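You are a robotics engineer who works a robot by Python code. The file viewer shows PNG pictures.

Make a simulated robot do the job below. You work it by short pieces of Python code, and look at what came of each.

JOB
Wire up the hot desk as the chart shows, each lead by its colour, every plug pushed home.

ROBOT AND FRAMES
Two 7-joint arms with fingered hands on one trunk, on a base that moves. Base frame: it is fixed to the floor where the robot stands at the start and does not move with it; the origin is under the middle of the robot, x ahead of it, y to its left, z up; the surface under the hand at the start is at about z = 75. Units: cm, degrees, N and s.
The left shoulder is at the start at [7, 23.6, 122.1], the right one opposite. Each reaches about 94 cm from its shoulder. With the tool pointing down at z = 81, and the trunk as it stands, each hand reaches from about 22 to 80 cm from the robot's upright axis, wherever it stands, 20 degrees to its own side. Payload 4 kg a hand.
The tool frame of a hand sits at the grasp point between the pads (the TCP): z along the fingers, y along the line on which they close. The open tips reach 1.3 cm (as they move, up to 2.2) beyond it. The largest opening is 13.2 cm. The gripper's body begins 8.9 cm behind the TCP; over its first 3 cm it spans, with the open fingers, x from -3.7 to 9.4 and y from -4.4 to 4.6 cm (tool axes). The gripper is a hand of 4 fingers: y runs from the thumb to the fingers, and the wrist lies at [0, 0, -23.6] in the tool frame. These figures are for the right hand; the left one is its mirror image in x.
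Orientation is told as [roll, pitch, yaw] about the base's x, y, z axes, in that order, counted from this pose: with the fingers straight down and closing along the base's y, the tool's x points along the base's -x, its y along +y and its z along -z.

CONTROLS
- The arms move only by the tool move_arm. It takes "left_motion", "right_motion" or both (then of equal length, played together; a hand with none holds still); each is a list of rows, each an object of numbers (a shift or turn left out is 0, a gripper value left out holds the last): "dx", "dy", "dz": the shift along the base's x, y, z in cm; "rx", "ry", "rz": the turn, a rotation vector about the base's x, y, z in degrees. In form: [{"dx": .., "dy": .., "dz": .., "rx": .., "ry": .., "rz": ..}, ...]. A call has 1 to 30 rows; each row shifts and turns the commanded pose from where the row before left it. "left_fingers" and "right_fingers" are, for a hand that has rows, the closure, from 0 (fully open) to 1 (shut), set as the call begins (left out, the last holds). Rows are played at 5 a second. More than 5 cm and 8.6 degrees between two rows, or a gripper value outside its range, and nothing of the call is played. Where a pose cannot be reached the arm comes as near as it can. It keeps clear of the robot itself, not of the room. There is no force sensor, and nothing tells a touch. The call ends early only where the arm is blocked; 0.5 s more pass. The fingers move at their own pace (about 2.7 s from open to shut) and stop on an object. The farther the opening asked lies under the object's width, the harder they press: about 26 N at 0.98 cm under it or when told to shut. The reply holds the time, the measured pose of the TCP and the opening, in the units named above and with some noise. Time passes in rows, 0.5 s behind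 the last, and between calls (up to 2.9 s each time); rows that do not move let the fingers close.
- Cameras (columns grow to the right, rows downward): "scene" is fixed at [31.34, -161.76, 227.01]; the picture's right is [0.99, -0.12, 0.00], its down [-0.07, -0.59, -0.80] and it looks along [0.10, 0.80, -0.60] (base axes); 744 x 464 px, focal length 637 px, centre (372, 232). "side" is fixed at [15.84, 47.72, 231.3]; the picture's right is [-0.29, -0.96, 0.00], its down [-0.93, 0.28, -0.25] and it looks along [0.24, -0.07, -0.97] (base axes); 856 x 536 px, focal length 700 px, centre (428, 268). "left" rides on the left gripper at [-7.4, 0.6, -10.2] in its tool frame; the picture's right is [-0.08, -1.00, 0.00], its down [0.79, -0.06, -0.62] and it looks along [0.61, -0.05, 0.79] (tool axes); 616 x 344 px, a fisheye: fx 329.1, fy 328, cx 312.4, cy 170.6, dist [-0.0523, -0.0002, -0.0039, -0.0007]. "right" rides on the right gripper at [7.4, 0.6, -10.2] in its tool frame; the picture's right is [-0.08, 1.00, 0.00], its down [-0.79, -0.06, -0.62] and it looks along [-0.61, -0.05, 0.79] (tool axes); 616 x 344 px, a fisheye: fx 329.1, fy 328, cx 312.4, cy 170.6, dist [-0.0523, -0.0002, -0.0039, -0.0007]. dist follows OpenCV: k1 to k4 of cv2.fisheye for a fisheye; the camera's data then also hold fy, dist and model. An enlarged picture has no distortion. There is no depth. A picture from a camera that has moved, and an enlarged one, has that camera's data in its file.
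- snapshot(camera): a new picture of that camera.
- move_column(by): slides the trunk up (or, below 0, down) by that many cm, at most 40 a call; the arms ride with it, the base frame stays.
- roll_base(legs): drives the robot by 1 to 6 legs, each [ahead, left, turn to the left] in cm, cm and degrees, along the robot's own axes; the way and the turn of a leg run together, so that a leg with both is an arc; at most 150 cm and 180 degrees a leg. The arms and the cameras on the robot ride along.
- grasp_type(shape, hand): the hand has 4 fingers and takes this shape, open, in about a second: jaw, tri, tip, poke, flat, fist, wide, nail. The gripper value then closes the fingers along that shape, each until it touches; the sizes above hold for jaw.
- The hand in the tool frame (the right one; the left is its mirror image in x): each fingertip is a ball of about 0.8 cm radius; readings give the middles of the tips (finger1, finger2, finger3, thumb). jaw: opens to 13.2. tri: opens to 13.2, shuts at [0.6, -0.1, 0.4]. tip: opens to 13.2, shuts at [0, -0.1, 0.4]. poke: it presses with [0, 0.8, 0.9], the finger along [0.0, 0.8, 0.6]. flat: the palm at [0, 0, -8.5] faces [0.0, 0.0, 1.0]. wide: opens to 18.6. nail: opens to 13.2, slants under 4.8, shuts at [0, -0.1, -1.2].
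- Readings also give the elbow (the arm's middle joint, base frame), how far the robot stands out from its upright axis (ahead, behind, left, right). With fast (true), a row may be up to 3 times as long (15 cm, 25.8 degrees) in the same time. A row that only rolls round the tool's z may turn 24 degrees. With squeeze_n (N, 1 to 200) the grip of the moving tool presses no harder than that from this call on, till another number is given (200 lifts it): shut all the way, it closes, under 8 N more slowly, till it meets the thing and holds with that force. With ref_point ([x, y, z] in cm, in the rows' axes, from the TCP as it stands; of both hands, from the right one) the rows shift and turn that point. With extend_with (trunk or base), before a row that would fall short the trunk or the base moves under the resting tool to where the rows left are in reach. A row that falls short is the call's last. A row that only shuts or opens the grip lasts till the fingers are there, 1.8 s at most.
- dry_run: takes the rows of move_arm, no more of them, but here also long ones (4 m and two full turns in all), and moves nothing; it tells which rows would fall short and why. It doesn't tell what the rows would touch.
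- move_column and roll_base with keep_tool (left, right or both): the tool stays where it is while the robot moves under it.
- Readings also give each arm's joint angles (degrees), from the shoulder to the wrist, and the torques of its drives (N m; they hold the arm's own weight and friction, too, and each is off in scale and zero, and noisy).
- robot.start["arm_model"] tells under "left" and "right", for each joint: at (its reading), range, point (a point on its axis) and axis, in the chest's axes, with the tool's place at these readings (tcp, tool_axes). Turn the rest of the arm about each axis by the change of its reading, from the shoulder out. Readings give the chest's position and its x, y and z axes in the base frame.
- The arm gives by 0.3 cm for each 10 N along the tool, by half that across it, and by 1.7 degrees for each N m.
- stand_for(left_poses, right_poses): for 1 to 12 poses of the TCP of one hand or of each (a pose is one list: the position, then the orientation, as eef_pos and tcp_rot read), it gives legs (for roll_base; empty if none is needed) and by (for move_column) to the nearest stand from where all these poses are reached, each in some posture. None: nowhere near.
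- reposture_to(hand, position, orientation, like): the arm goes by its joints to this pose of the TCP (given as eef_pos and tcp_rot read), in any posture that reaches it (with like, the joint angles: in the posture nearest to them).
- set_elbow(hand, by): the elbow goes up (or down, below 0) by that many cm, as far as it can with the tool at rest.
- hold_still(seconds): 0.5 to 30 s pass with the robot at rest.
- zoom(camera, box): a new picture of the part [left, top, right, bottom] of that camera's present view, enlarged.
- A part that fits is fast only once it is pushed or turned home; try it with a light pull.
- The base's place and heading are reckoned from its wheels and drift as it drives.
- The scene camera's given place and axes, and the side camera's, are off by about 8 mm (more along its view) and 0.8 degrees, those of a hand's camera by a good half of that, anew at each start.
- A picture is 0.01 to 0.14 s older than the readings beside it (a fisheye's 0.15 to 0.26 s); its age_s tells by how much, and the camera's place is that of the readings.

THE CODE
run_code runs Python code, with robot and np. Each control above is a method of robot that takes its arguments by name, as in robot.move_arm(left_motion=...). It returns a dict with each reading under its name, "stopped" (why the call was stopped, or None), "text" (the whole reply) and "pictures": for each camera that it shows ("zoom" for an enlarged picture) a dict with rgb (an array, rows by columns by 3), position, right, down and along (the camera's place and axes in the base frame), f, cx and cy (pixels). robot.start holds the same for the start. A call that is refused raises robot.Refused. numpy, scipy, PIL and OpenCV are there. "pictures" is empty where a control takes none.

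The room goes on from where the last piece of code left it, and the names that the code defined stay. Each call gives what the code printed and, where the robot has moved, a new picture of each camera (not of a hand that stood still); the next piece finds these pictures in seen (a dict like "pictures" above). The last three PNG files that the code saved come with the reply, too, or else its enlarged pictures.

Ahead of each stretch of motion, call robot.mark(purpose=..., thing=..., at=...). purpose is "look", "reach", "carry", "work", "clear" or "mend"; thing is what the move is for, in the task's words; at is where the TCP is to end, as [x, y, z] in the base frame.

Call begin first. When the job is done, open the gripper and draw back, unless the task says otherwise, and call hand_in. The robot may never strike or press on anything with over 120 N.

Request:
begin()

```text
The code runs in /workdir/runs/start0.
clock: 0.0
left_eef_pos: [44.91, 33.66, 109.3]
left_tcp_rot: [0.1, 0.1, 0.0]
left_grip_width: 13.17
left_shape: jaw
left_fingertips: [[-2.31, 7.39, 0.57], [-0.01, 7.4, 0.47], [2.31, 7.37, 0.51], [-0.01, -7.61, 0.42]]
left_joint angles: [-16.8, 139.0, 23.5, 118.0, -62.9, 39.0, -124.3]
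left_joint torques: [17.67, 8.08, 8.47, -3.9, -0.1, -0.08, 0.04]
left_elbow: [17.7, 45.33, 147.06]
right_eef_pos: [55.71, -6.11, 110.88]
right_tcp_rot: [0.0, 0.0, 0.0]
right_grip_width: 13.2
right_shape: jaw
right_fingertips: [[2.37, 7.44, 0.45], [-0.02, 7.37, 0.52], [-2.26, 7.37, 0.54], [-0.04, -7.49, 0.4]]
right_joint angles: [126.4, 12.0, -110.5, 82.2, -83.7, 36.5, 65.8]
right_joint torques: [20.45, 2.24, 5.63, -5.92, -0.01, -0.04, -0.12]
right_elbow: [35.43, -28.1, 141.48]
trunk travel left (down, up): [-70.0, 24.0]
robot x, y, heading: [0.2, -0.12, -0.0]
stands out: [60.9, 28.8, 53.9, 35.4]
chest position: [0.32, 0.19, 122.13]
chest axes: [[1.0, 0.0, -0.0033], [0.0, 1.0, -0.0011], [0.0033, 0.0011, 1.0]]
at 0 s; pictures: scene, right, left, side
```

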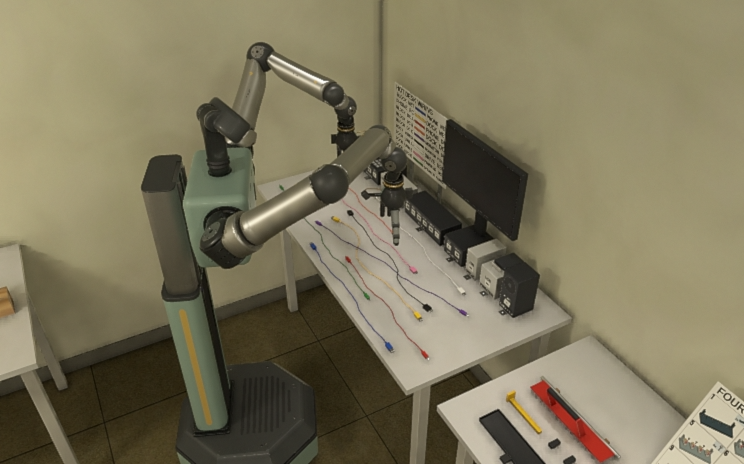

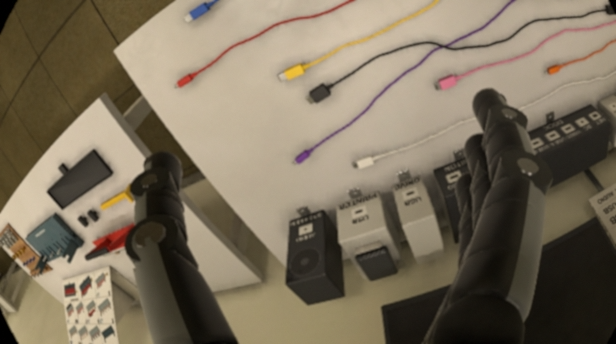

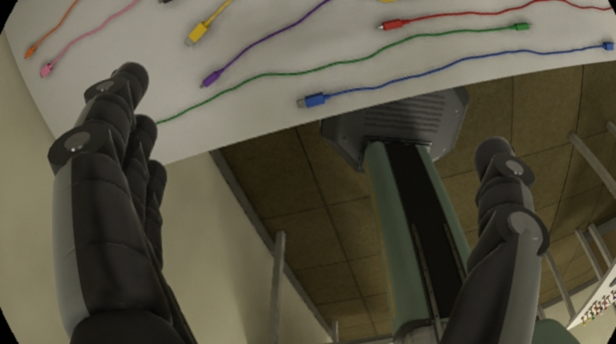

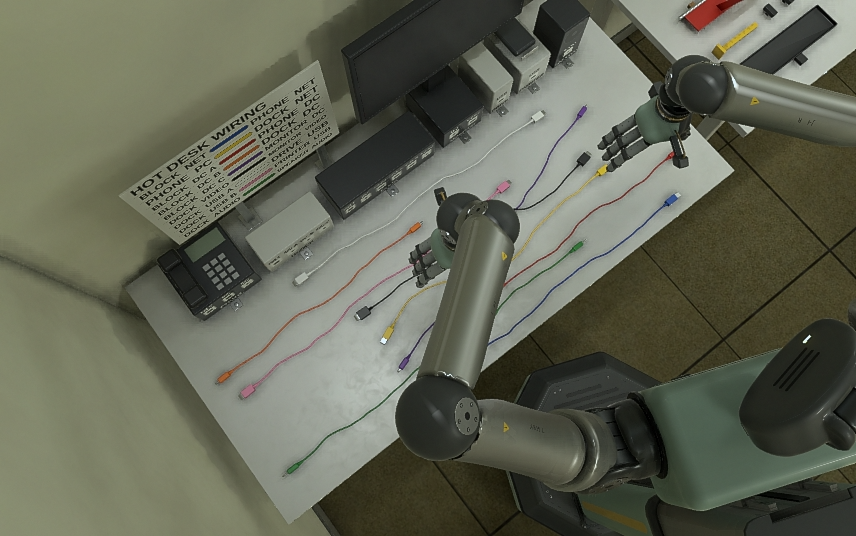

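```python
from PIL import Image
import cv2, os
print(robot.start.keys())
print(robot.start['arm_model'])
def Z(cam, box, name=None):
    r = robot.zoom(camera=cam, box=list(box))
    p = r['pictures']['zoom']
    if name: Image.fromarray(p['rgb']).save(name)
    return p
p=Z('side',[110,50,350,250],'a.png'); print(p['rgb'].shape, {k:v for k,v in p.items() if k!='rgb'})
p=Z('scene',[380,70,470,200],'b.png'); print(p['rgb'].shape)
```

```text
dict_keys(['stopped', 'text', 'clock', 'left_eef_pos', 'left_tcp_rot', 'left_grip_width', 'left_shape', 'left_fingertips', 'left_joint angles', 'left_joint torques', 'left_elbow', 'right_eef_pos', 'right_tcp_rot', 'right_grip_width', 'right_shape', 'right_fingertips', 'right_joint angles', 'right_joint torques', 'right_elbow', 'trunk travel left (down, up)', 'robot x, y, heading', 'stands out', 'chest position', 'chest axes', 'pictures', 'arm_model'])
{'left': {'at': [-16.85, 139.0, 23.49, 117.97, -62.9, 38.98, -124.3], 'range': [[-66.0, 170.0], [-23.0, 147.0], [-147.0, 147.0], [2.0, 144.0], [-84.0, 84.0], [-115.0, 115.0], [-172.0, 172.0]], 'point': [[6.59, 16.09, 0.07], [6.59, 23.42, 0.08], [8.85, 30.25, 7.62], [17.1, 45.24, 25.18], [39.86, 30.56, 17.34], [43.97, 33.35, 11.27], [44.0, 33.35, 5.77]], 'axis': [[0.0, -1.0, -0.0011], [0.958, 0.0003, -0.2866], [-0.2163, -0.6553, -0.7237], [0.2094, 0.6929, -0.69], [-0.6383, -0.4376, -0.6333], [-0.564, 0.8258, -0.0021], [-0.0057, -0.0013, 1.0]], 'slides': [False, False, False, False, False, False, False], 'tcp': [44.1, 33.38, -12.37], 'tool_axes': [[-1.0, -0.0005, -0.0057], [-0.0005, 1.0, 0.0013], [0.0057, 0.0013, -1.0]]}, 'right': {'at': [126.36, 11.98, -110.52, 82.21, -83.69, 36.54, 65.8], 'range': [[-66.0, 170.0], [-23.0, 147.0], [-147.0, 147.0], [2.0, 144.0], [-84.0, 84.0], [-115.0, 115.0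], [-172.0, 172.0]], 'point': [[6.59, -16.36, 0.03], [6.59, -23.68, 0.02], [14.78, -25.85, 6.09], [35.03, -28.04, 19.74], [50.43, -4.43, 19.25], [54.73, -6.33, 12.97], [54.76, -6.33, 7.47]], 'axis': [[0.0, -1.0, -0.0011], [0.5956, 0.0009, -0.8033], [0.7858, -0.2081, 0.5824], [-0.4994, 0.342, 0.796], [0.7292, -0.3303, 0.5993], [0.4102, 0.912, 0.0036], [0.0059, 0.0013, -1.0]], 'slides': [False, False, False, False, False, False, False], 'tcp': [54.87, -6.3, -10.66], 'tool_axes': [[-1.0, 0.0004, -0.0059], [0.0004, 1.0, 0.0013], [0.0059, 0.0013, -1.0]]}}
(536, 856, 3) {'position': array([ 15.84,  47.72, 231.3 ]), 'right': array([-0.2861, -0.9582,  0.    ]), 'down': array([-0.9288,  0.2773, -0.2458]), 'along': array([ 0.2356, -0.0703, -0.9693]), 'f': 1875.3, 'cx': 958.6, 'cy': 584.2, 'age_s': 0.086}
(464, 744, 3)
at 0 s; pictures: a.png, b.png
```

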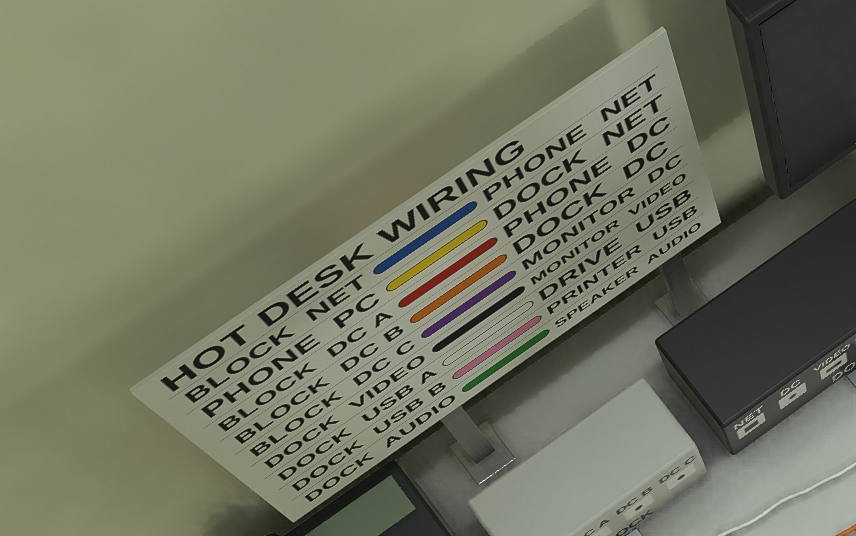

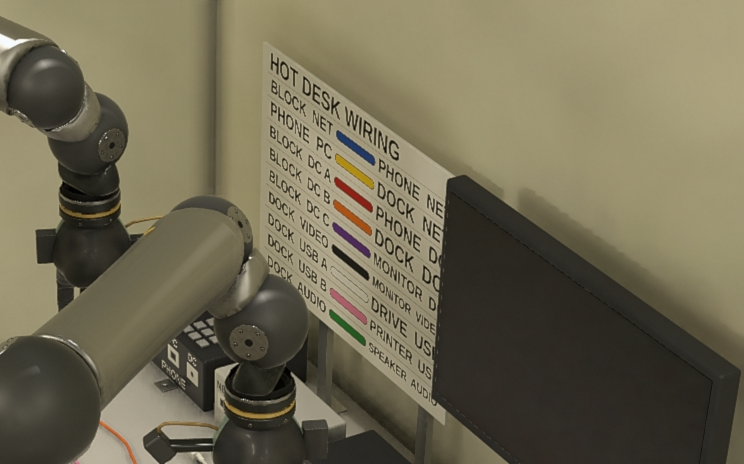

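```python
p=Z('side',[160,230,300,330],'a.png')
p=Z('side',[260,170,400,280],'b.png')
p=Z('side',[340,120,480,220],'c.png')
```

```text
at 0 s; pictures: a.png, b.png, c.png
```

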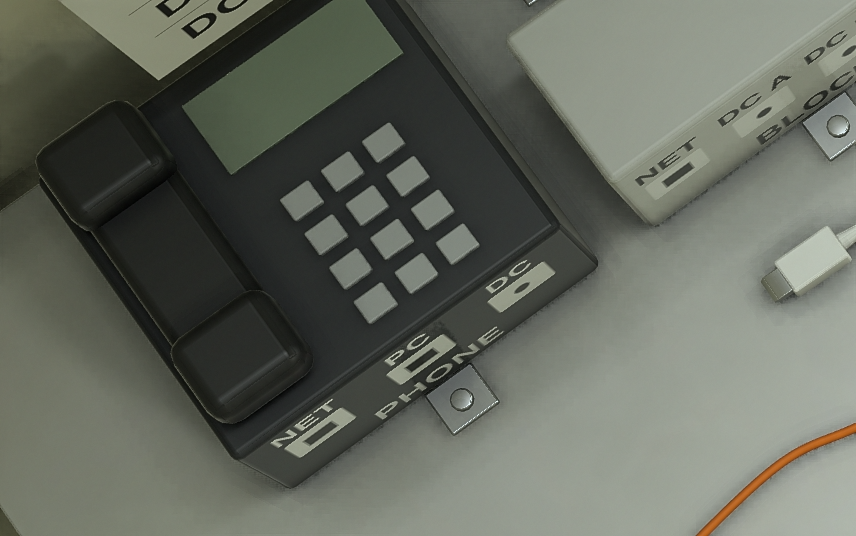

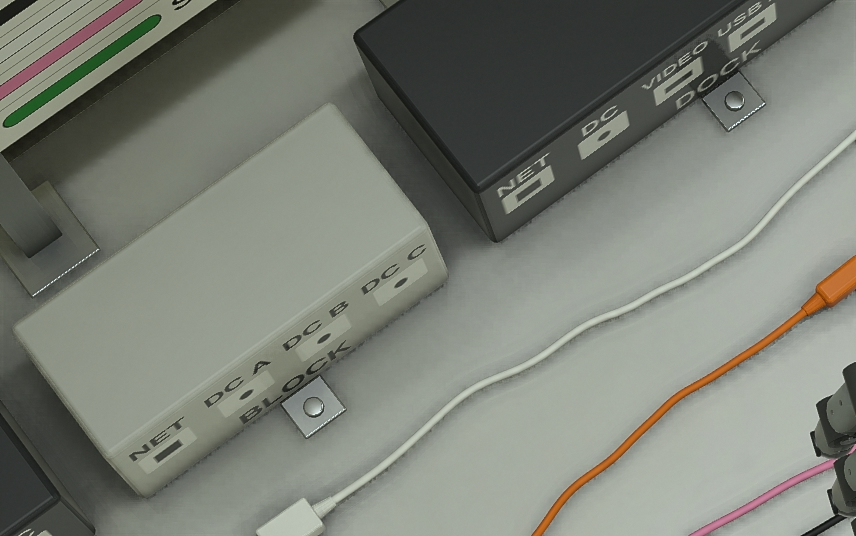

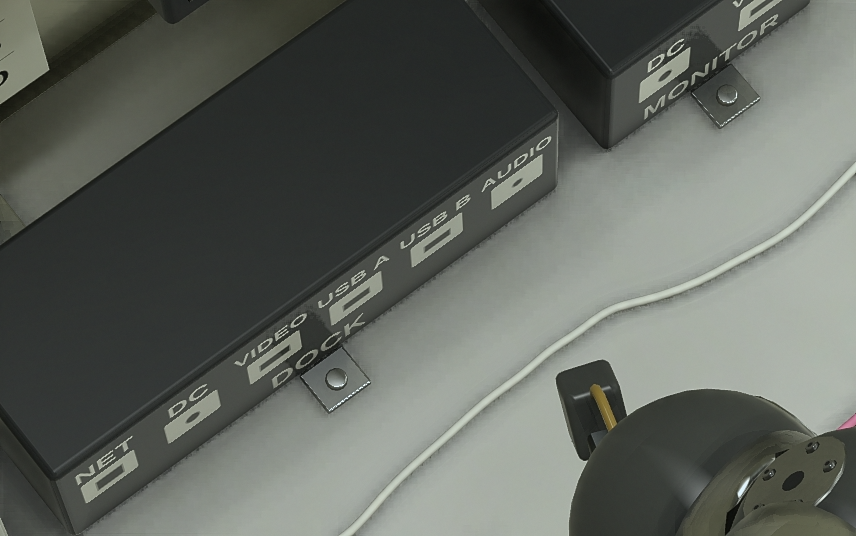

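```python
p=Z('side',[460,20,600,130],'a.png')
p=Z('scene',[390,180,490,260],'b.png')
p=Z('scene',[440,230,550,330],'c.png')
```

```text
at 0 s; pictures: a.png, b.png, c.png
```

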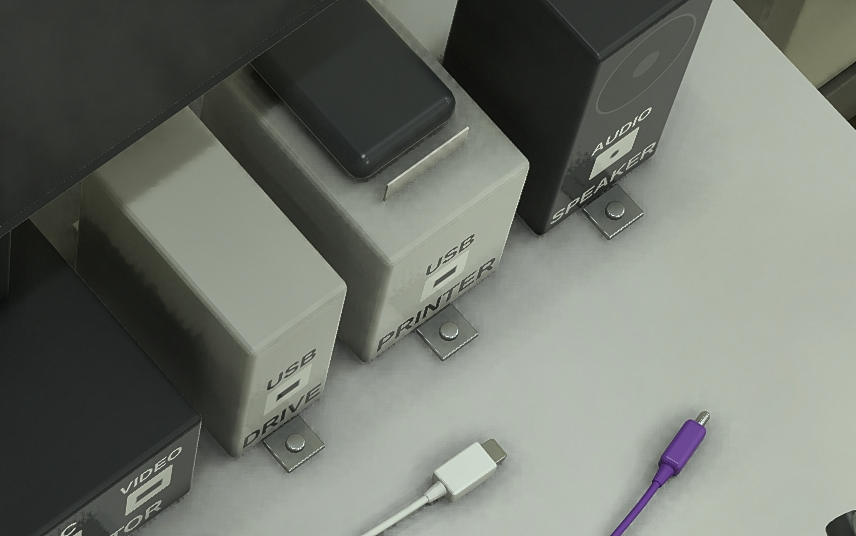

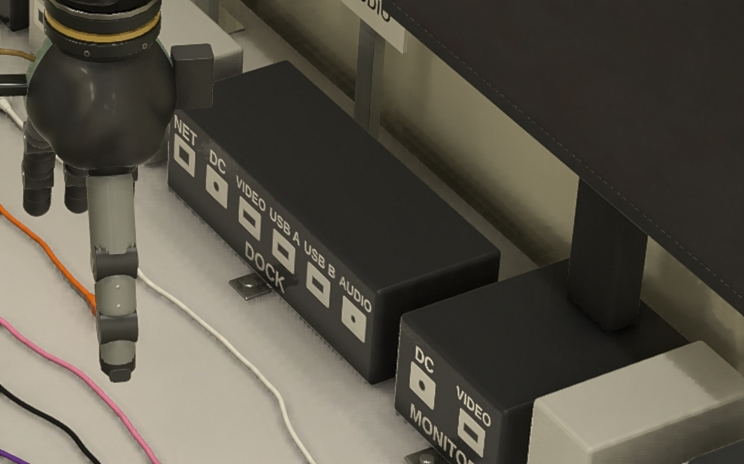

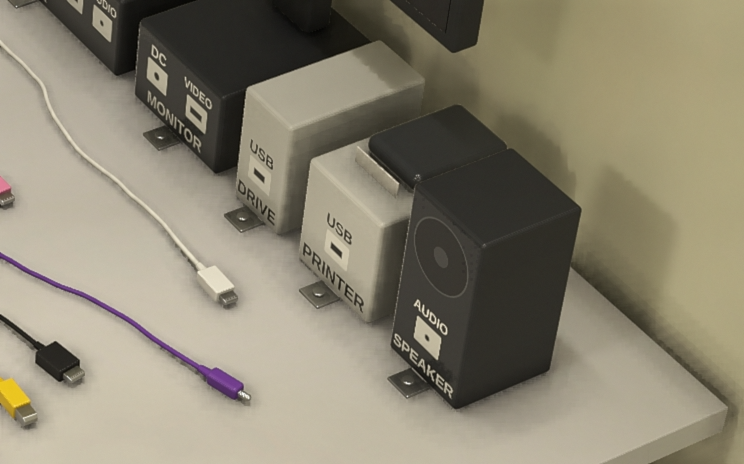

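```python
import pickle
def ray(p,u,v):
    if p.get('dist') is not None and 'fish' in str(p.get('model','')):
        K=np.array([[p['f'],0,p['cx']],[0,p.get('fy',p['f']),p['cy']],[0,0,1.]])
        x,y=cv2.fisheye.undistortPoints(np.array([[[u,v]]],float),K,np.array(p['dist'],float))[0,0]
    else:
        x=(u-p['cx'])/p['f']; y=(v-p['cy'])/p.get('fy',p['f'])
    d=x*np.array(p['right'])+y*np.array(p['down'])+np.array(p['along'])
    return np.array(p['position'],float), d/np.linalg.norm(d)
def proj(p,X):
    X=np.asarray(X,float); sh=X.shape[:-1]; X=X.reshape(-1,3)-np.array(p['position'])
    x=X@np.array(p['right']); y=X@np.array(p['down']); z=X@np.array(p['along'])
    if p.get('dist') is not None and 'fish' in str(p.get('model','')):
        r=np.hypot(x,y)+1e-12; th=np.arctan2(r,z); k=p['dist']
        td=th*(1+k[0]*th**2+k[1]*th**4+k[2]*th**6+k[3]*th**8)
        u=p['cx']+p['f']*td*x/r; v=p['cy']+p.get('fy',p['f'])*td*y/r
    else:
        u=p['cx']+p['f']*x/z; v=p['cy']+p.get('fy',p['f'])*y/z
    return np.stack([u,v],-1).reshape(sh+(2,))
def onz(p,u,v,z):
    o,d=ray(p,u,v); return o+d*(z-o[2])/d[2]
S0=robot.start['pictures']
for k,v in S0.items(): print(k,{a:b for a,b in v.items() if a!='rgb'})
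def mosaic(cam,box,s=4):
    base=robot.start['pictures'][cam]; H,W=base['rgb'].shape[:2]
    l,t,r,b=box; out=np.zeros(((b-t)*s,(r-l)*s,3),np.uint8)
    w=W/s; h=H/s
    P=dict(base); P['f']=base['f']*s; P['cx']=(base['cx']-l)*s; P['cy']=(base['cy']-t)*s
    y=t
    while y<b:
        x=l
        while x<r:
            x0=min(x,W-w); y0=min(y,H-h)
            z=robot.zoom(camera=cam,box=[x0,y0,x0+w,y0+h])['pictures']['zoom']
            k=P['f']/z['f']
            M=np.array([[k,0,P['cx']-k*z['cx']],[0,k,P['cy']-k*z['cy']]])
            im=cv2.warpAffine(z['rgb'],M,(out.shape[1],out.shape[0])); m=cv2.warpAffine(np.ones(z['rgb'].shape[:2],np.uint8)*255,M,(out.shape[1],out.shape[0]))==255
            out[m]=im[m]
            x+=w-2
        y+=h-2
    P['rgb']=out
    return P
z=robot.zoom(camera='side',box=[100,100,314,234])['pictures']['zoom']; print({a:b for a,b in z.items() if a!='rgb'})
Mside=mosaic('side',[110,0,750,536],4)
def ortho(p,x0,x1,y0,y1,z,res):
    # picture: up = +x, left = +y
    xs=np.arange(x1,x0,-res); ys=np.arange(y1,y0,-res)
    G=np.stack(list(np.meshgrid(xs,ys,indexing='ij'))+[np.full((len(xs),len(ys)),z)],-1)
    uv=proj(p,G).astype(np.float32)
    return cv2.remap(p['rgb'],uv[...,0],uv[...,1],cv2.INTER_CUBIC)
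def grid(im,x0,x1,y0,y1,res,step=10):
    im=im.copy()
    for x in np.arange(np.ceil(x0/step)*step,x1,step):
        r=int(round((x1-x)/res)); cv2.line(im,(0,r),(12,r),(255,0,0),1); cv2.putText(im,str(int(x)),(14,r+4),0,0.4,(255,0,0),1)
    for y in np.arange(np.ceil(y0/step)*step,y1,step):
        c=int(round((y1-y)/res)); cv2.line(im,(c,0),(c,12),(255,0,0),1); cv2.putText(im,str(int(y)),(c-8,24),0,0.4,(255,0,0),1)
        for x in np.arange(np.ceil(x0/step)*step,x1,step):
            r=int(round((x1-x)/res)); cv2.drawMarker(im,(c,r),(255,0,0),cv2.MARKER_CROSS,5,1)
    return im
im=ortho(Mside,15,115,-55,100,75,0.1)
Image.fromarray(grid(im,15,115,-55,100,0.1)).save('a.png')
```

```text
scene {'position': array([  31.34, -161.76,  227.01]), 'right': array([ 0.9928, -0.1197,  0.    ]), 'down': array([-0.0715, -0.5928, -0.8022]), 'along': array([ 0.0961,  0.7964, -0.5971]), 'f': 637.4, 'cx': 372.0, 'cy': 232.0, 'age_s': 0.081}
right {'position': array([ 48.36,  -5.44, 121.11]), 'right': array([7.870e-02, 9.969e-01, 7.000e-04]), 'down': array([ 0.7855, -0.0624,  0.6157]), 'along': array([ 0.6138, -0.048 , -0.7879]), 'f': 329.1, 'cx': 312.4, 'cy': 170.6, 'fy': 328.0, 'dist': array([-0.0523, -0.0002, -0.0039, -0.0007]), 'model': 'fisheye', 'age_s': 0.217}
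left {'position': array([ 52.14,  34.18, 119.55]), 'right': array([ 0.0779, -0.997 ,  0.0017]), 'down': array([-0.7848, -0.0603,  0.6169]), 'along': array([-0.6149, -0.0493, -0.787 ]), 'f': 329.1, 'cx': 312.4, 'cy': 170.6, 'fy': 328.0, 'dist': array([-0.0523, -0.0002, -0.0039, -0.0007]), 'model': 'fisheye', 'age_s': 0.198}
side {'position': array([ 15.84,  47.72, 231.3 ]), 'right': array([-0.2861, -0.9582,  0.    ]), 'down': array([-0.9288,  0.2773, -0.2458]), 'along': array([ 0.2356, -0.0703, -0.9693]), 'f': 699.7, 'cx': 428.0, 'cy': 268.0, 'age_s': 0.086}
{'position': array([ 15.84,  47.72, 231.3 ]), 'right': array([-0.2861, -0.9582,  0.    ]), 'down': array([-0.9288,  0.2773, -0.2458]), 'along': array([ 0.2356, -0.0703, -0.9693]), 'f': 2798.9, 'cx': 1312.0, 'cy': 672.0, 'age_s': 0.086}
at 0 s; pictures: a.png
```

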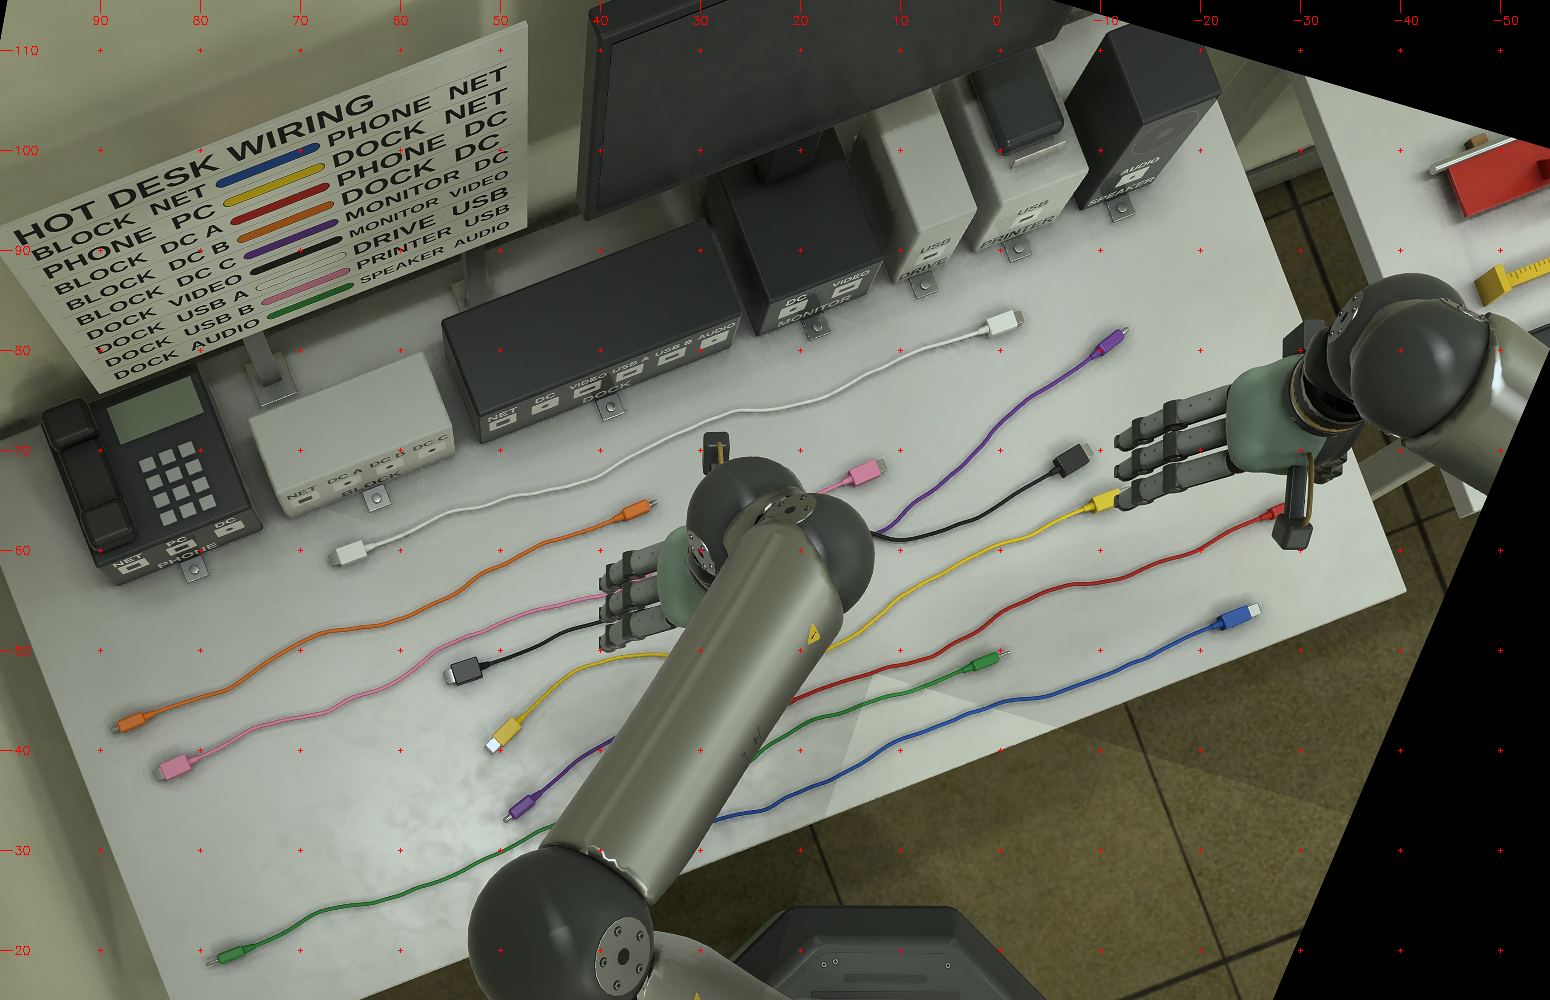

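```python
import time
p=Z('right',[265,50,365,110],'a.png'); print({a:b for a,b in p.items() if a!='rgb'})
p=Z('right',[280,140,440,250],'b.png')
p=Z('left',[170,10,340,115],'c.png')
```

```text
{'position': array([ 48.36,  -5.44, 121.11]), 'right': array([7.870e-02, 9.969e-01, 7.000e-04]), 'down': array([ 0.7855, -0.0624,  0.6157]), 'along': array([ 0.6138, -0.048 , -0.7879]), 'f': 1901.8, 'cx': 291.3, 'cy': 858.8, 'age_s': 0.217}
at 0 s; pictures: a.png, b.png, c.png
```

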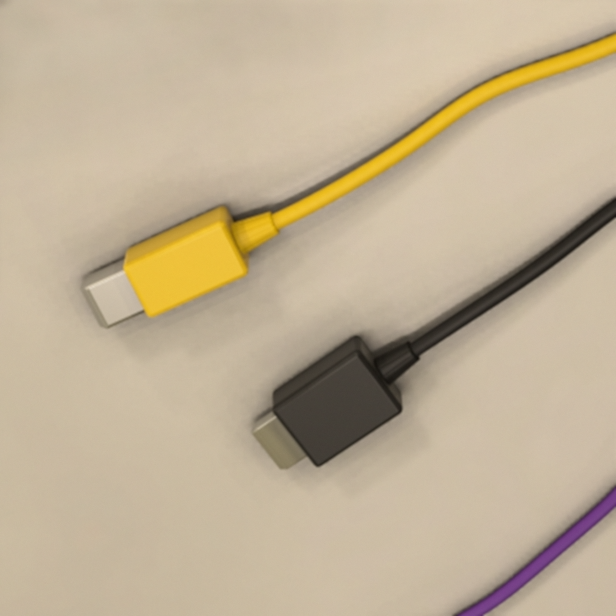

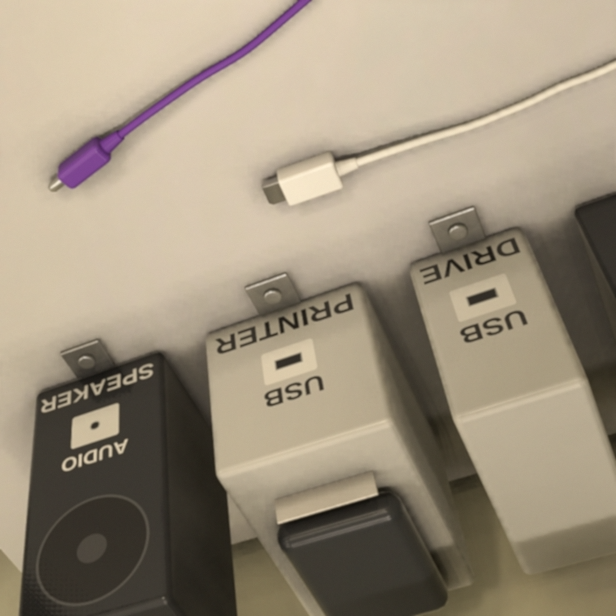

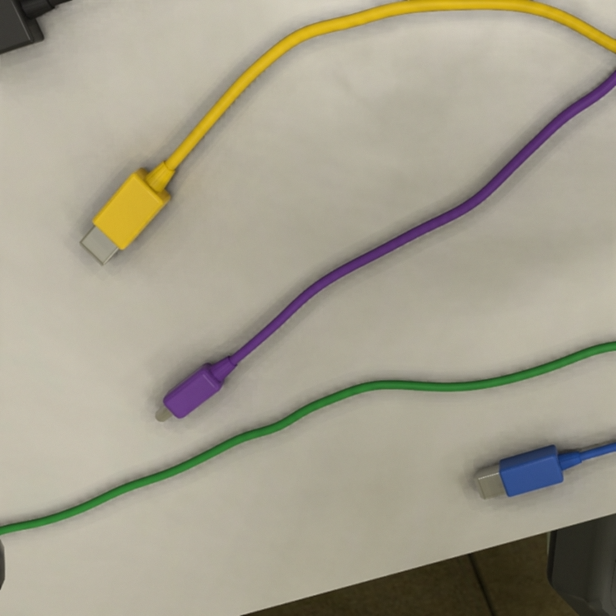

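```python
np.set_printoptions(precision=3,suppress=True,linewidth=160)
for i in range(4):
    r=robot.snapshot(camera='right')
    p=r['pictures']['right']
    print(r.keys() if i==0 else '', r.get('right_eef_pos'), r.get('right_tcp_rot'), p['position'],p['along'],p['right'], r.get('clock'))
print(r['text'])
print([a for a in dir(robot) if not a.startswith('_')])
Mscene=mosaic('scene',[250,150,590,400],5)
Image.fromarray(Mscene['rgb']).save('a.png')
```

```text
dict_keys(['stopped', 'text', 'taken', 'pictures']) None None [ 48.36  -5.44 121.11] [ 0.614 -0.048 -0.788] [0.079 0.997 0.001] None
 None None [ 48.36  -5.44 121.11] [ 0.614 -0.048 -0.788] [0.079 0.997 0.001] None
 None None [ 48.36  -5.44 121.11] [ 0.614 -0.048 -0.788] [0.079 0.997 0.001] None
 None None [ 48.36  -5.44 121.11] [ 0.614 -0.048 -0.788] [0.079 0.997 0.001] None
taken
['Refused', 'start']
at 0 s; pictures: a.png
```

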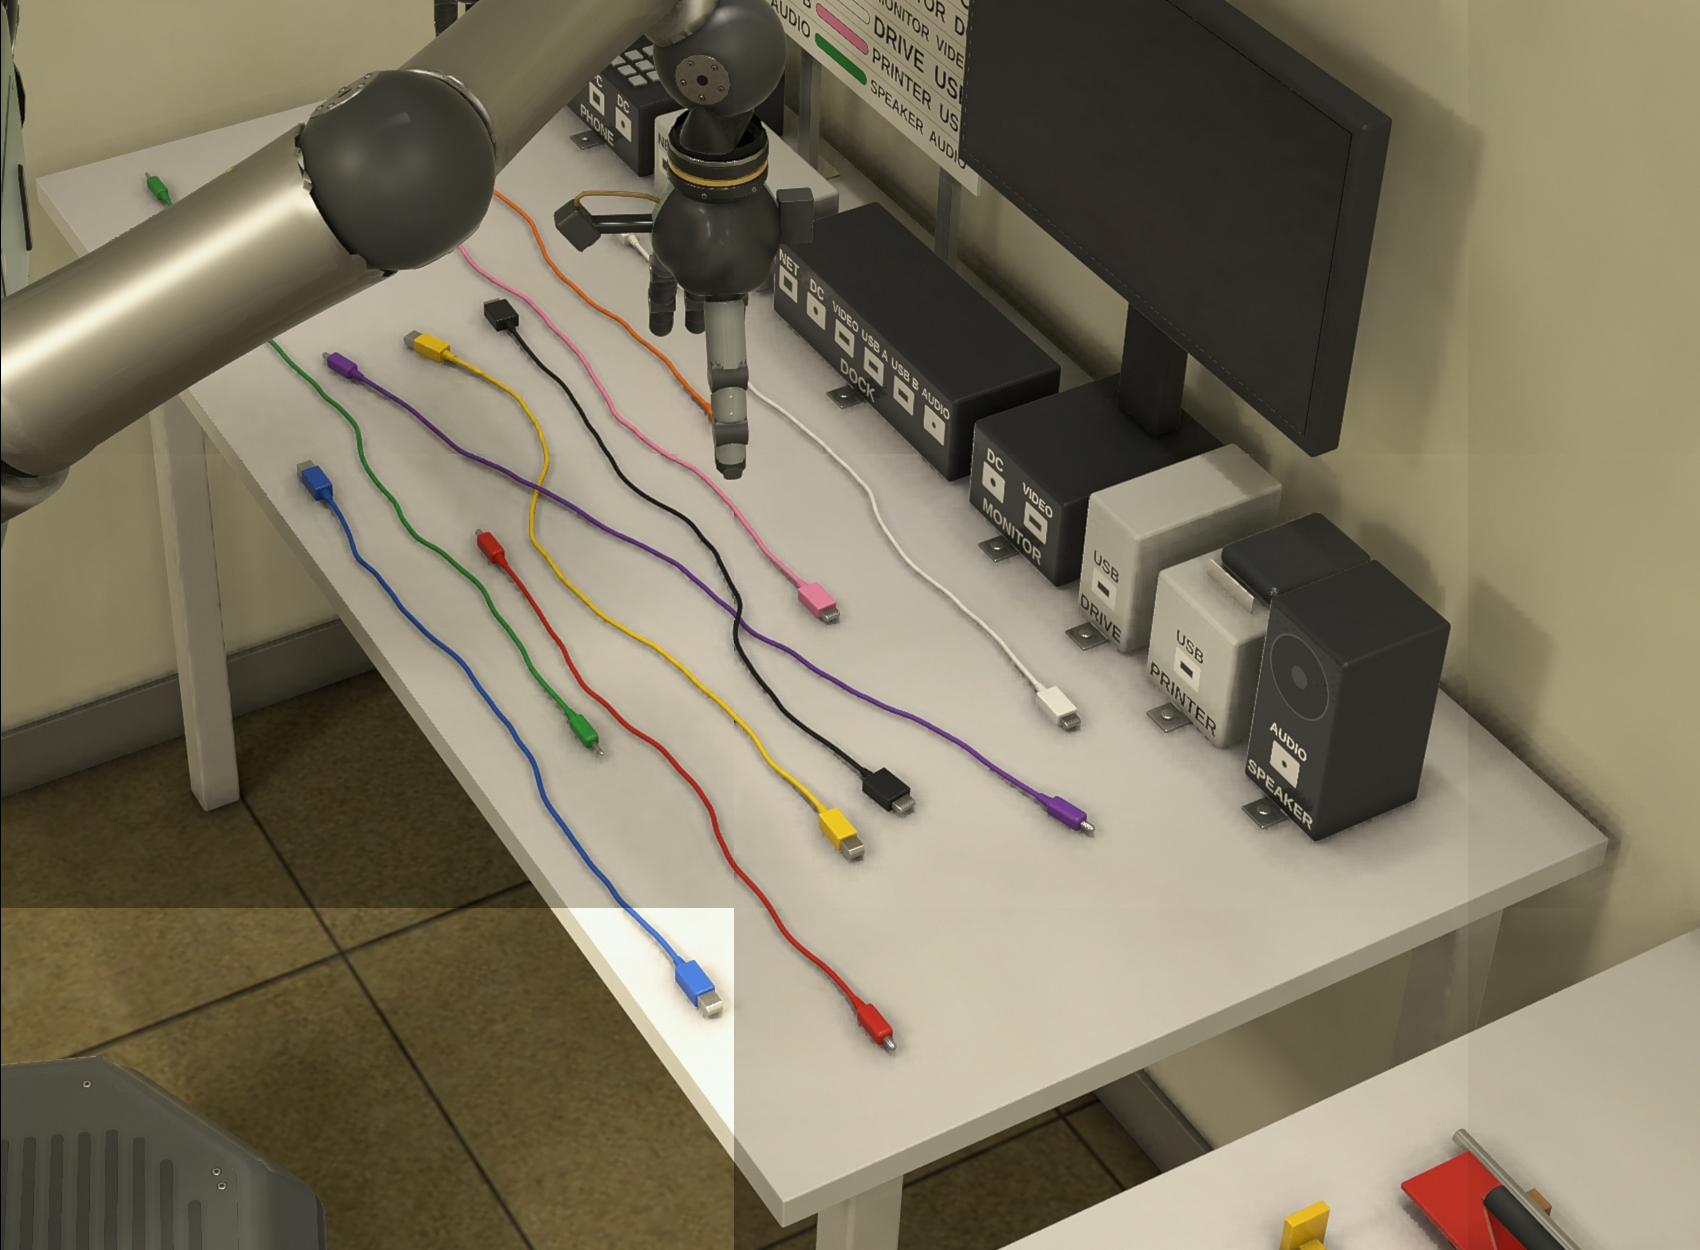

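```python
from scipy.spatial.transform import Rotation as Rot
from scipy.optimize import least_squares
def meta(p): return {a:b for a,b in p.items() if a!='rgb'}
zr=[robot.zoom(camera='right',box=b)['pictures']['zoom'] for b in ([270,130,430,290],[400,100,560,260],[160,0,320,160],[400,0,600,200])]
zl=[robot.zoom(camera='left',box=b)['pictures']['zoom'] for b in ([10,0,130,120],[160,0,340,180],[360,0,540,180],[500,0,616,116])]
def tile(ims,nc):
    h=max(i.shape[0] for i in ims); w=max(i.shape[1] for i in ims)
    nr=(len(ims)+nc-1)//nc; out=np.zeros((nr*h,nc*w,3),np.uint8)
    for k,i in enumerate(ims): out[(k//nc)*h:(k//nc)*h+i.shape[0],(k%nc)*w:(k%nc)*w+i.shape[1]]=i
    return out
def save(im,n): Image.fromarray(im).save(n)
save(tile([z['rgb'] for z in zr],2),'a.png'); save(tile([z['rgb'] for z in zl],2),'b.png')
for z in zr+zl: print(z['rgb'].shape,z['f'],z['cx'],z['cy'],z['along'])
```

```text
(616, 616, 3) 1147.0 157.7 150.0 [ 0.614 -0.048 -0.788]
(616, 616, 3) 813.4 -223.0 273.8 [ 0.614 -0.048 -0.788]
(616, 616, 3) 997.7 583.5 647.9 [ 0.614 -0.048 -0.788]
(616, 616, 3) 442.5 -121.8 497.6 [ 0.614 -0.048 -0.788]
(616, 616, 3) 313.2 671.5 671.5 [-0.615 -0.049 -0.787]
(616, 616, 3) 904.7 526.9 587.5 [-0.615 -0.049 -0.787]
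(616, 616, 3) 703.8 -102.7 565.5 [-0.615 -0.049 -0.787]
(616, 616, 3) 315.8 -61.4 677.0 [-0.615 -0.049 -0.787]
at 0 s; pictures: a.png, b.png
```

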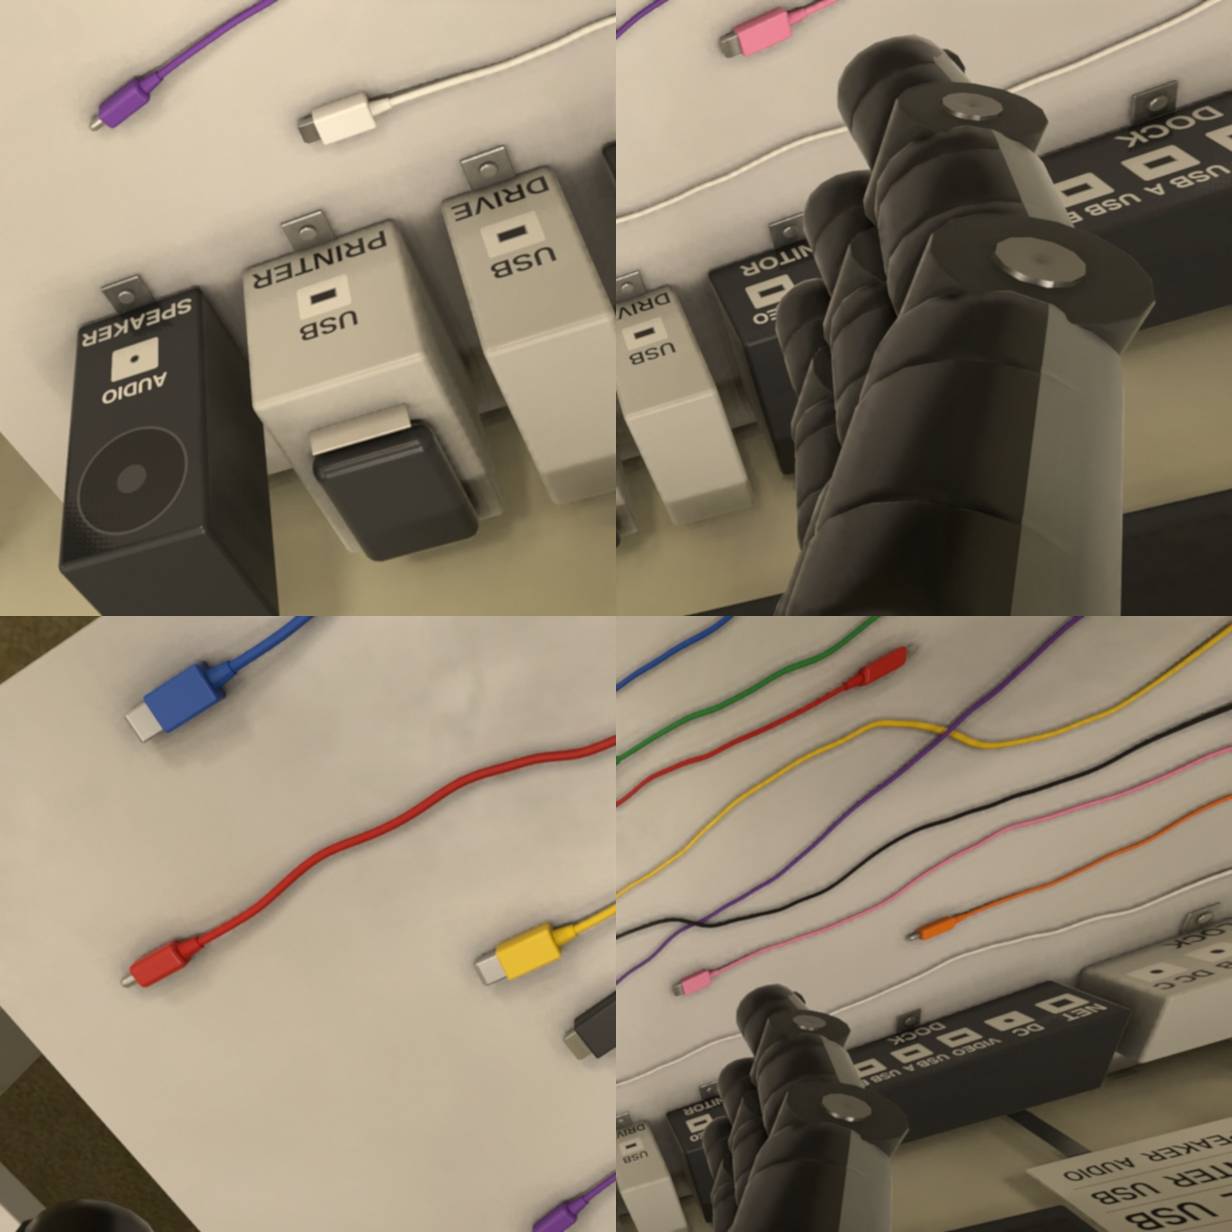

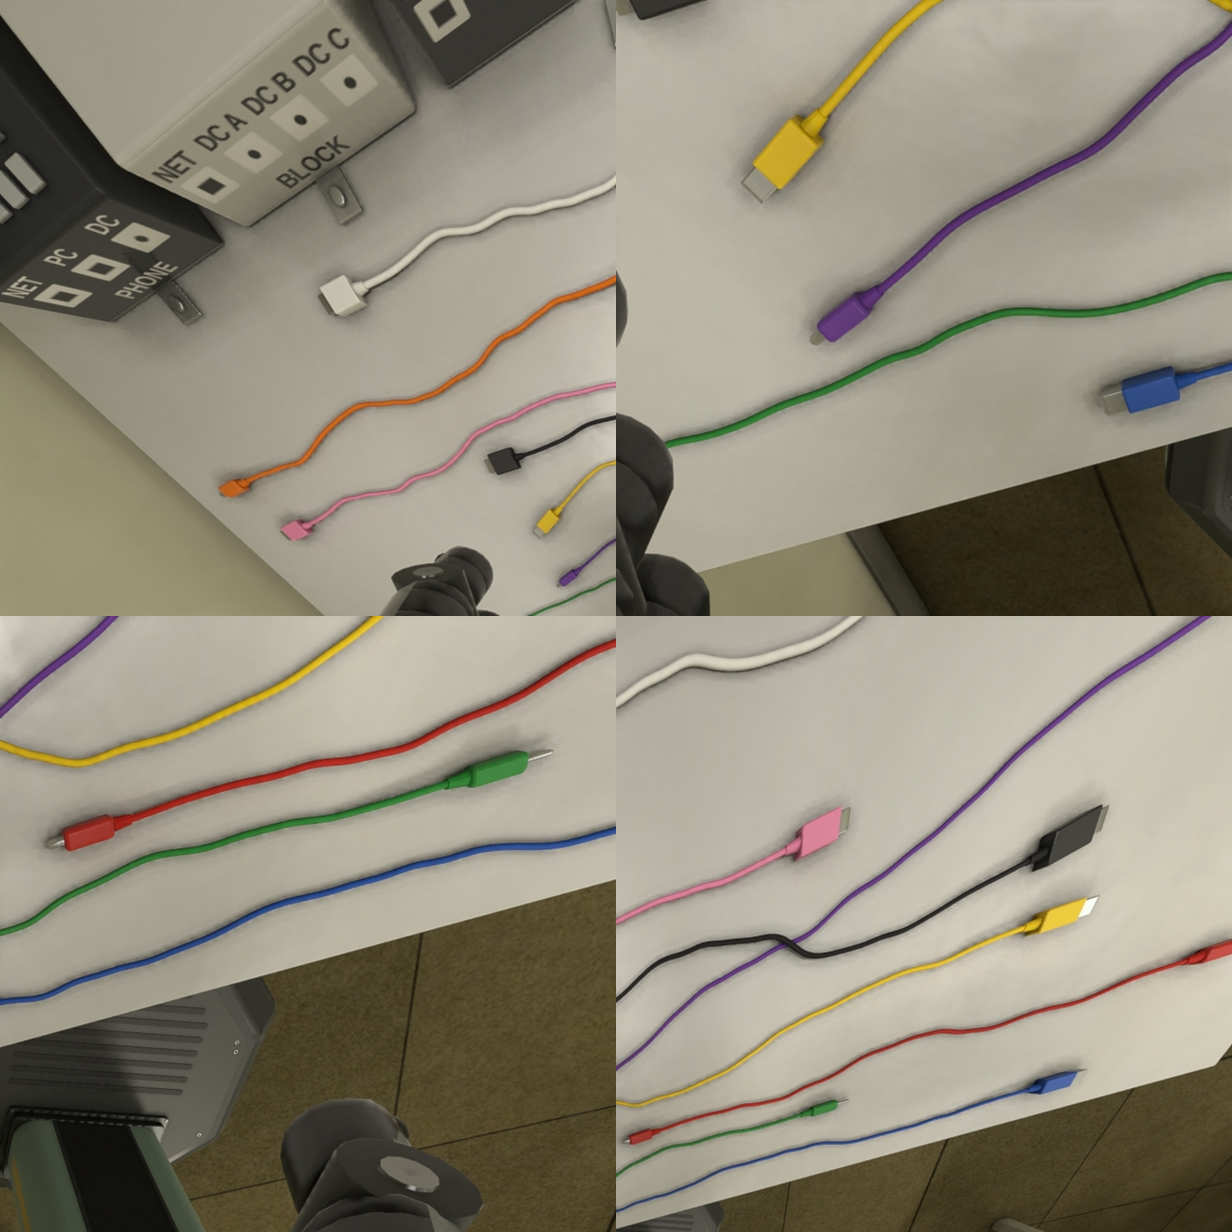

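```python
def camR(p): 
    R=np.stack([p['right'],p['down'],p['along']],1).astype(float)
    u,s,vt=np.linalg.svd(R); return u@vt
def corr(p,d):
    R=camR(p); q=dict(p); q['position']=np.array(p['position'])+R@d[:3]
    R2=R@Rot.from_rotvec(np.radians(d[3:6])).as_matrix()
    q['right'],q['down'],q['along']=R2[:,0],R2[:,1],R2[:,2]
    return q
obs=[]
def add(cam,p,d,off=(0,0),sig=1.2):
    for k,(u,v) in d.items(): obs.append((cam,meta(p),k,np.array([u-off[0],v-off[1]],float),sig))
add('right',zr[0],{'s_spk':(126,296),'s_prn':(308,233),'s_drv':(489,168),'spk':(134.5,358),'prn':(323.5,296.5),'drv':(512,234)})
add('right',zr[1],{'s_mon':(790,230),'s_dock':(1157,103),'dUA':(1161,164)},(616,0))
add('right',zr[3],{'dNET':(1063,1003),'dDC':(1012,1020),'dVID':(960,1037),'bC':(1157,971),'bB':(1217,952),'s_blk':(1205,917)},(616,616))
add('left',zl[0],{'pNET':(62,297),'pPC':(100,268),'pDC':(141,239),'bNET':(211,186),'bA':(254,154),'bB':(301,119),'bC':(350,82),'dNET':(441,14),'s_ph':(179,301),'s_blk':(338,196)})
so={'s_ph':(194.5,569),'s_blk':(377,497),'s_dock':(611,406),'s_mon':(817,327),'s_drv':(925,285),'s_prn':(1018,249.5),'s_spk':(1122,208),
'pNET':(133,567),'pPC':(181,547),'pDC':(229,528),'bNET':(305,498),'bA':(347,483),'bB':(389,466),'bC':(433,450),'dNET':(503,421),'dDC':(545,405),'dVID':(587,389),'dUA':(629,373),'dUB':(671,357),'dAUD':(714,340),'mDC':(793,307),'mVID':(847,287),'drv':(930,255),'prn':(1027,217),'spk':(1132,176),
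'y1':(507,731),'pu1':(522,806),'bk1':(466,670),'bk2':(1070,461),'w2':(1001,324),'pu2':(1110,343),'pk2':(865,473),'g2':(985,662),'bl2':(1237,617),'w1':(349,553),'o1':(131,723),'pk1':(174,768),'g1':(231,956),'o2':(635,510),'tc':(1406,591)}
add('side',Mside,{k:proj(Mside,[115-0.1*r,100-0.1*c,75]) for k,(c,r) in so.items()},sig=2)
add('scene',Mscene,{'s_ph':(587,140),'s_dock':(846,396),'s_mon':(998,547),'s_drv':(1086,634),'s_prn':(1168,715),'s_spk':(1263,812),'pPC':(597,97),'pDC':(623,123),'dNET':(789,284),'dDC':(816,311),'dVID':(844,338),'dUA':(873,367),'dUB':(903,396),'dAUD':(934,425),'mDC':(993,482),'mVID':(1036,522),'drv':(1104,589),'prn':(1187,667),'spk':(1284,764),'tc':(783,1204)})
add('scene',Mscene,{'y1':(432,347),'pu1':(342,366),'bk1':(501,314),'bk2':(886,789),'w2':(1056,705),'pu2':(1066,812),'pk2':(817,601),'g2':(583,730),'bl2':(694,982),'g1':(157,187),'r1':(490,546),'r2':(875,1023),'bl1':(316,482),'y2':(839,830)},sig=2)
add('right',zr[0],{'pu2':(124,102),'w2':(344,119)},sig=2.5)
add('right',zr[2],{'bl2':(184,697),'r2':(159,964),'y2':(528,952)},(0,616),sig=2.5)
add('right',zr[3],{'r1':(884,663),'o2':(937,929),'pk2':(696,981)},(616,616),sig=2)
add('left',zl[0],{'w1':(342,295),'o1':(234,488),'pk1':(295,529),'bk1':(503,461)},sig=2)
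add('left',zl[1],{'y1':(786,153),'pu1':(843,316),'bl1':(1151,389)},(616,0),sig=2.5)
add('left',zl[2],{'r1':(89,832),'g2':(498,769)},(0,616),sig=2.5)
add('left',zl[3],{'pk2':(819,832),'bk2':(1070,838),'y2':(1064,915),'bl2':(1057,1082)},(616,616),sig=3)
cams=['scene','side','left','right']
names=sorted({o[2] for o in obs})
def tri(rs):
    A=sum(np.eye(3)-np.outer(d,d) for o,d in rs); b=sum((np.eye(3)-np.outer(d,d))@o for o,d in rs); return np.linalg.solve(A,b)
X0={n:tri([ray(o[1],*o[3]) for o in obs if o[2]==n]) for n in names}
def res(x):
    C={c:x[6*i:6*i+6] for i,c in enumerate(cams)}; X=dict(zip(names,x[24:].reshape(-1,3)))
    r=[(proj(corr(p,C[c]),X[k])-uv)/s for c,p,k,uv,s in obs]
    for c in cams: r.append(C[c]/(np.array([.5,.5,.8,.5,.5,.5])*(1 if c in('scene','side') else .55)))
    sc=np.array([X[k][2] for k in names if k.startswith('s_')]); r.append((sc-sc.mean())/0.03)
    pl=np.array([X[k][2] for k in names if k[-1] in '12']); r.append((pl-pl.mean())/0.1)
    return np.concatenate(r)
sol=least_squares(res,np.r_[np.zeros(24),np.concatenate([X0[n] for n in names])],loss='soft_l1')
CAL={c:sol.x[6*i:6*i+6] for i,c in enumerate(cams)}; X1=dict(zip(names,sol.x[24:].reshape(-1,3)))
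print(CAL, np.sqrt(np.mean(sol.fun**2)))
ports=['pNET','pPC','pDC','bNET','bA','bB','bC','dNET','dDC','dVID','dUA','dUB','dAUD','mDC','mVID','drv','prn','spk']
PP=np.array([X1[k] for k in ports]); a=np.polyfit(PP[:,1],PP[:,0],1); phi=np.degrees(np.arctan(-a[0])); print(phi)
def Rz(a): return Rot.from_euler('z',a,degrees=True).as_matrix()
for k in ports+[n for n in names if n not in ports]: print(k,Rz(-phi)@X1[k])
```

```text
{'scene': array([ 0.115,  0.427, -0.065,  0.111, -0.165,  0.089]), 'side': array([ 0.08 ,  0.101,  0.702,  0.008, -0.144, -0.106]), 'left': array([-0.139, -0.049,  0.047,  0.098, -0.508, -0.073]), 'right': array([-0.04 ,  0.106, -1.088,  0.069, -0.243, -0.033])} 0.4233516886155426
21.432608672551478
pNET [84.166 58.841 80.269]
pPC [84.274 53.867 80.106]
pDC [84.238 48.913 80.06 ]
bNET [84.297 41.059 79.933]
bA [84.301 36.719 79.868]
bB [84.37  32.326 79.728]
bC [84.254 27.869 79.885]
dNET [84.264 20.637 79.856]
dDC [84.259 16.261 79.963]
dVID [84.266 11.874 79.922]
dUA [84.305  7.471 79.896]
dUB [84.267  3.183 79.813]
dAUD [84.253 -1.251 79.915]
mDC [84.295 -9.419 79.971]
mVID [ 84.293 -15.     80.023]
drv [ 84.282 -23.642  79.913]
prn [ 84.224 -33.548  80.053]
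spk [ 84.235 -44.476  79.913]
bk1 [63.966 32.474 76.4  ]
bk2 [ 61.57  -30.605  76.36 ]
bl1 [41.266 18.913 76.404]
bl2 [ 41.321 -40.076  76.413]
g1 [46.149 64.303 76.386]
g2 [ 46.184 -15.586  76.375]
o1 [71.183 65.171 76.401]
o2 [72.703 11.121 76.364]
pk1 [65.516 62.827 76.394]
pk2 [ 67.814 -11.293  76.365]
pu1 [49.449 32.175 76.378]
pu2 [ 70.996 -38.443  76.394]
r1 [49.501  5.545 76.401]
r2 [ 49.582 -48.405  76.375]
s_blk [83.133 34.488 76.123]
s_dock [83.155  9.588 76.118]
s_drv [ 83.072 -23.605  76.122]
s_mon [ 83.077 -12.217  76.121]
s_ph [83.222 53.751 76.118]
s_prn [ 83.123 -33.56   76.127]
s_spk [ 83.053 -44.522  76.124]
tc [ 37.615 -57.314  75.411]
w1 [78.966 38.974 76.369]
w2 [ 76.646 -29.136  76.383]
y1 [56.844 30.909 76.421]
y2 [ 56.671 -32.558  76.396]
at 0 s; pictures: none, as the robot has not moved
```

```python
PHI=21.43
def D2W(X): return np.asarray(X,float)@Rz(PHI).T
def W2D(X): return np.asarray(X,float)@Rz(PHI)
def zoom_at(cam,base,X,half):
    uv=proj(corr(base,CAL[cam]),X); H,W=S0[cam]['rgb'].shape[:2]
    if cam in('left','right'): hw=hh=half
    else: hw=half; hh=half*H/W
    cu=np.clip(uv[0],hw,W-hw); cv=np.clip(uv[1],hh,H-hh)
    return robot.zoom(camera=cam,box=[float(cu-hw),float(cv-hh),float(cu+hw),float(cv+hh)])['pictures']['zoom']
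def crop(p,X,rad_cm,size=300):
    # virtual pinhole view aimed at X
    o=np.array(p['position']); a=X-o; dist=np.linalg.norm(a); a/=dist
    r=np.array(p['right'])-a*(a@p['right']); r/=np.linalg.norm(r); d=np.cross(a,r)
    q=dict(position=o,right=r,down=d,along=a,f=size/2/(rad_cm/dist),cx=size/2-.5,cy=size/2-.5)
    uu,vv=np.meshgrid(np.arange(size),np.arange(size))
    G=o+((uu-q['cx'])/q['f'])[...,None]*r+((vv-q['cy'])/q['f'])[...,None]*d+a
    uv=proj(p,G).astype(np.float32)
    q['rgb']=cv2.remap(p['rgb'],uv[...,0],uv[...,1],cv2.INTER_CUBIC)
    return q
PZ={}
rows=[]
for k in ['bl2','r2','g2','w2','bk2','pu2','pk2','y2','y1','pu1','bl1','r1','bk1','w1','o1','pk1','g1','o2']:
    PZ[k]={}
    for cam,half in (('side',60),('scene',52),('right',25),('left',25)):
        uv=proj(corr(S0[cam],CAL[cam]),X1[k]); H,W=S0[cam]['rgb'].shape[:2]
        if 0<uv[0]<W and 0<uv[1]<H:
            PZ[k][cam]=zoom_at(cam,S0[cam],X1[k],half)
def show(keys,name):
    ims=[]
    for k in keys:
        for cam in ('side','scene','right','left'):
            ims.append(crop(corr(PZ[k][cam],CAL[cam]),X1[k],3.2,380)['rgb'] if cam in PZ[k] else np.zeros((380,380,3),np.uint8))
    save(tile(ims,4),name)
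show(['bl2','r2','g2'],'a.png'); show(['w2','bk2','pu2'],'b.png')
print(meta(PZ['bl2']['side']),meta(PZ['bl2']['right']))
```

```text
{'position': array([ 15.84,  47.72, 231.3 ]), 'right': array([-0.286, -0.958,  0.   ]), 'down': array([-0.929,  0.277, -0.246]), 'along': array([ 0.236, -0.07 , -0.969]), 'f': 4991.4, 'cx': -1308.3, 'cy': 754.9, 'age_s': 0.086} {'position': array([ 48.36,  -5.44, 121.11]), 'right': array([0.079, 0.997, 0.001]), 'down': array([ 0.785, -0.062,  0.616]), 'along': array([ 0.614, -0.048, -0.788]), 'f': 2297.9, 'cx': 1235.4, 'cy': 1499.3, 'age_s': 0.217}
at 0 s; pictures: a.png, b.png
```

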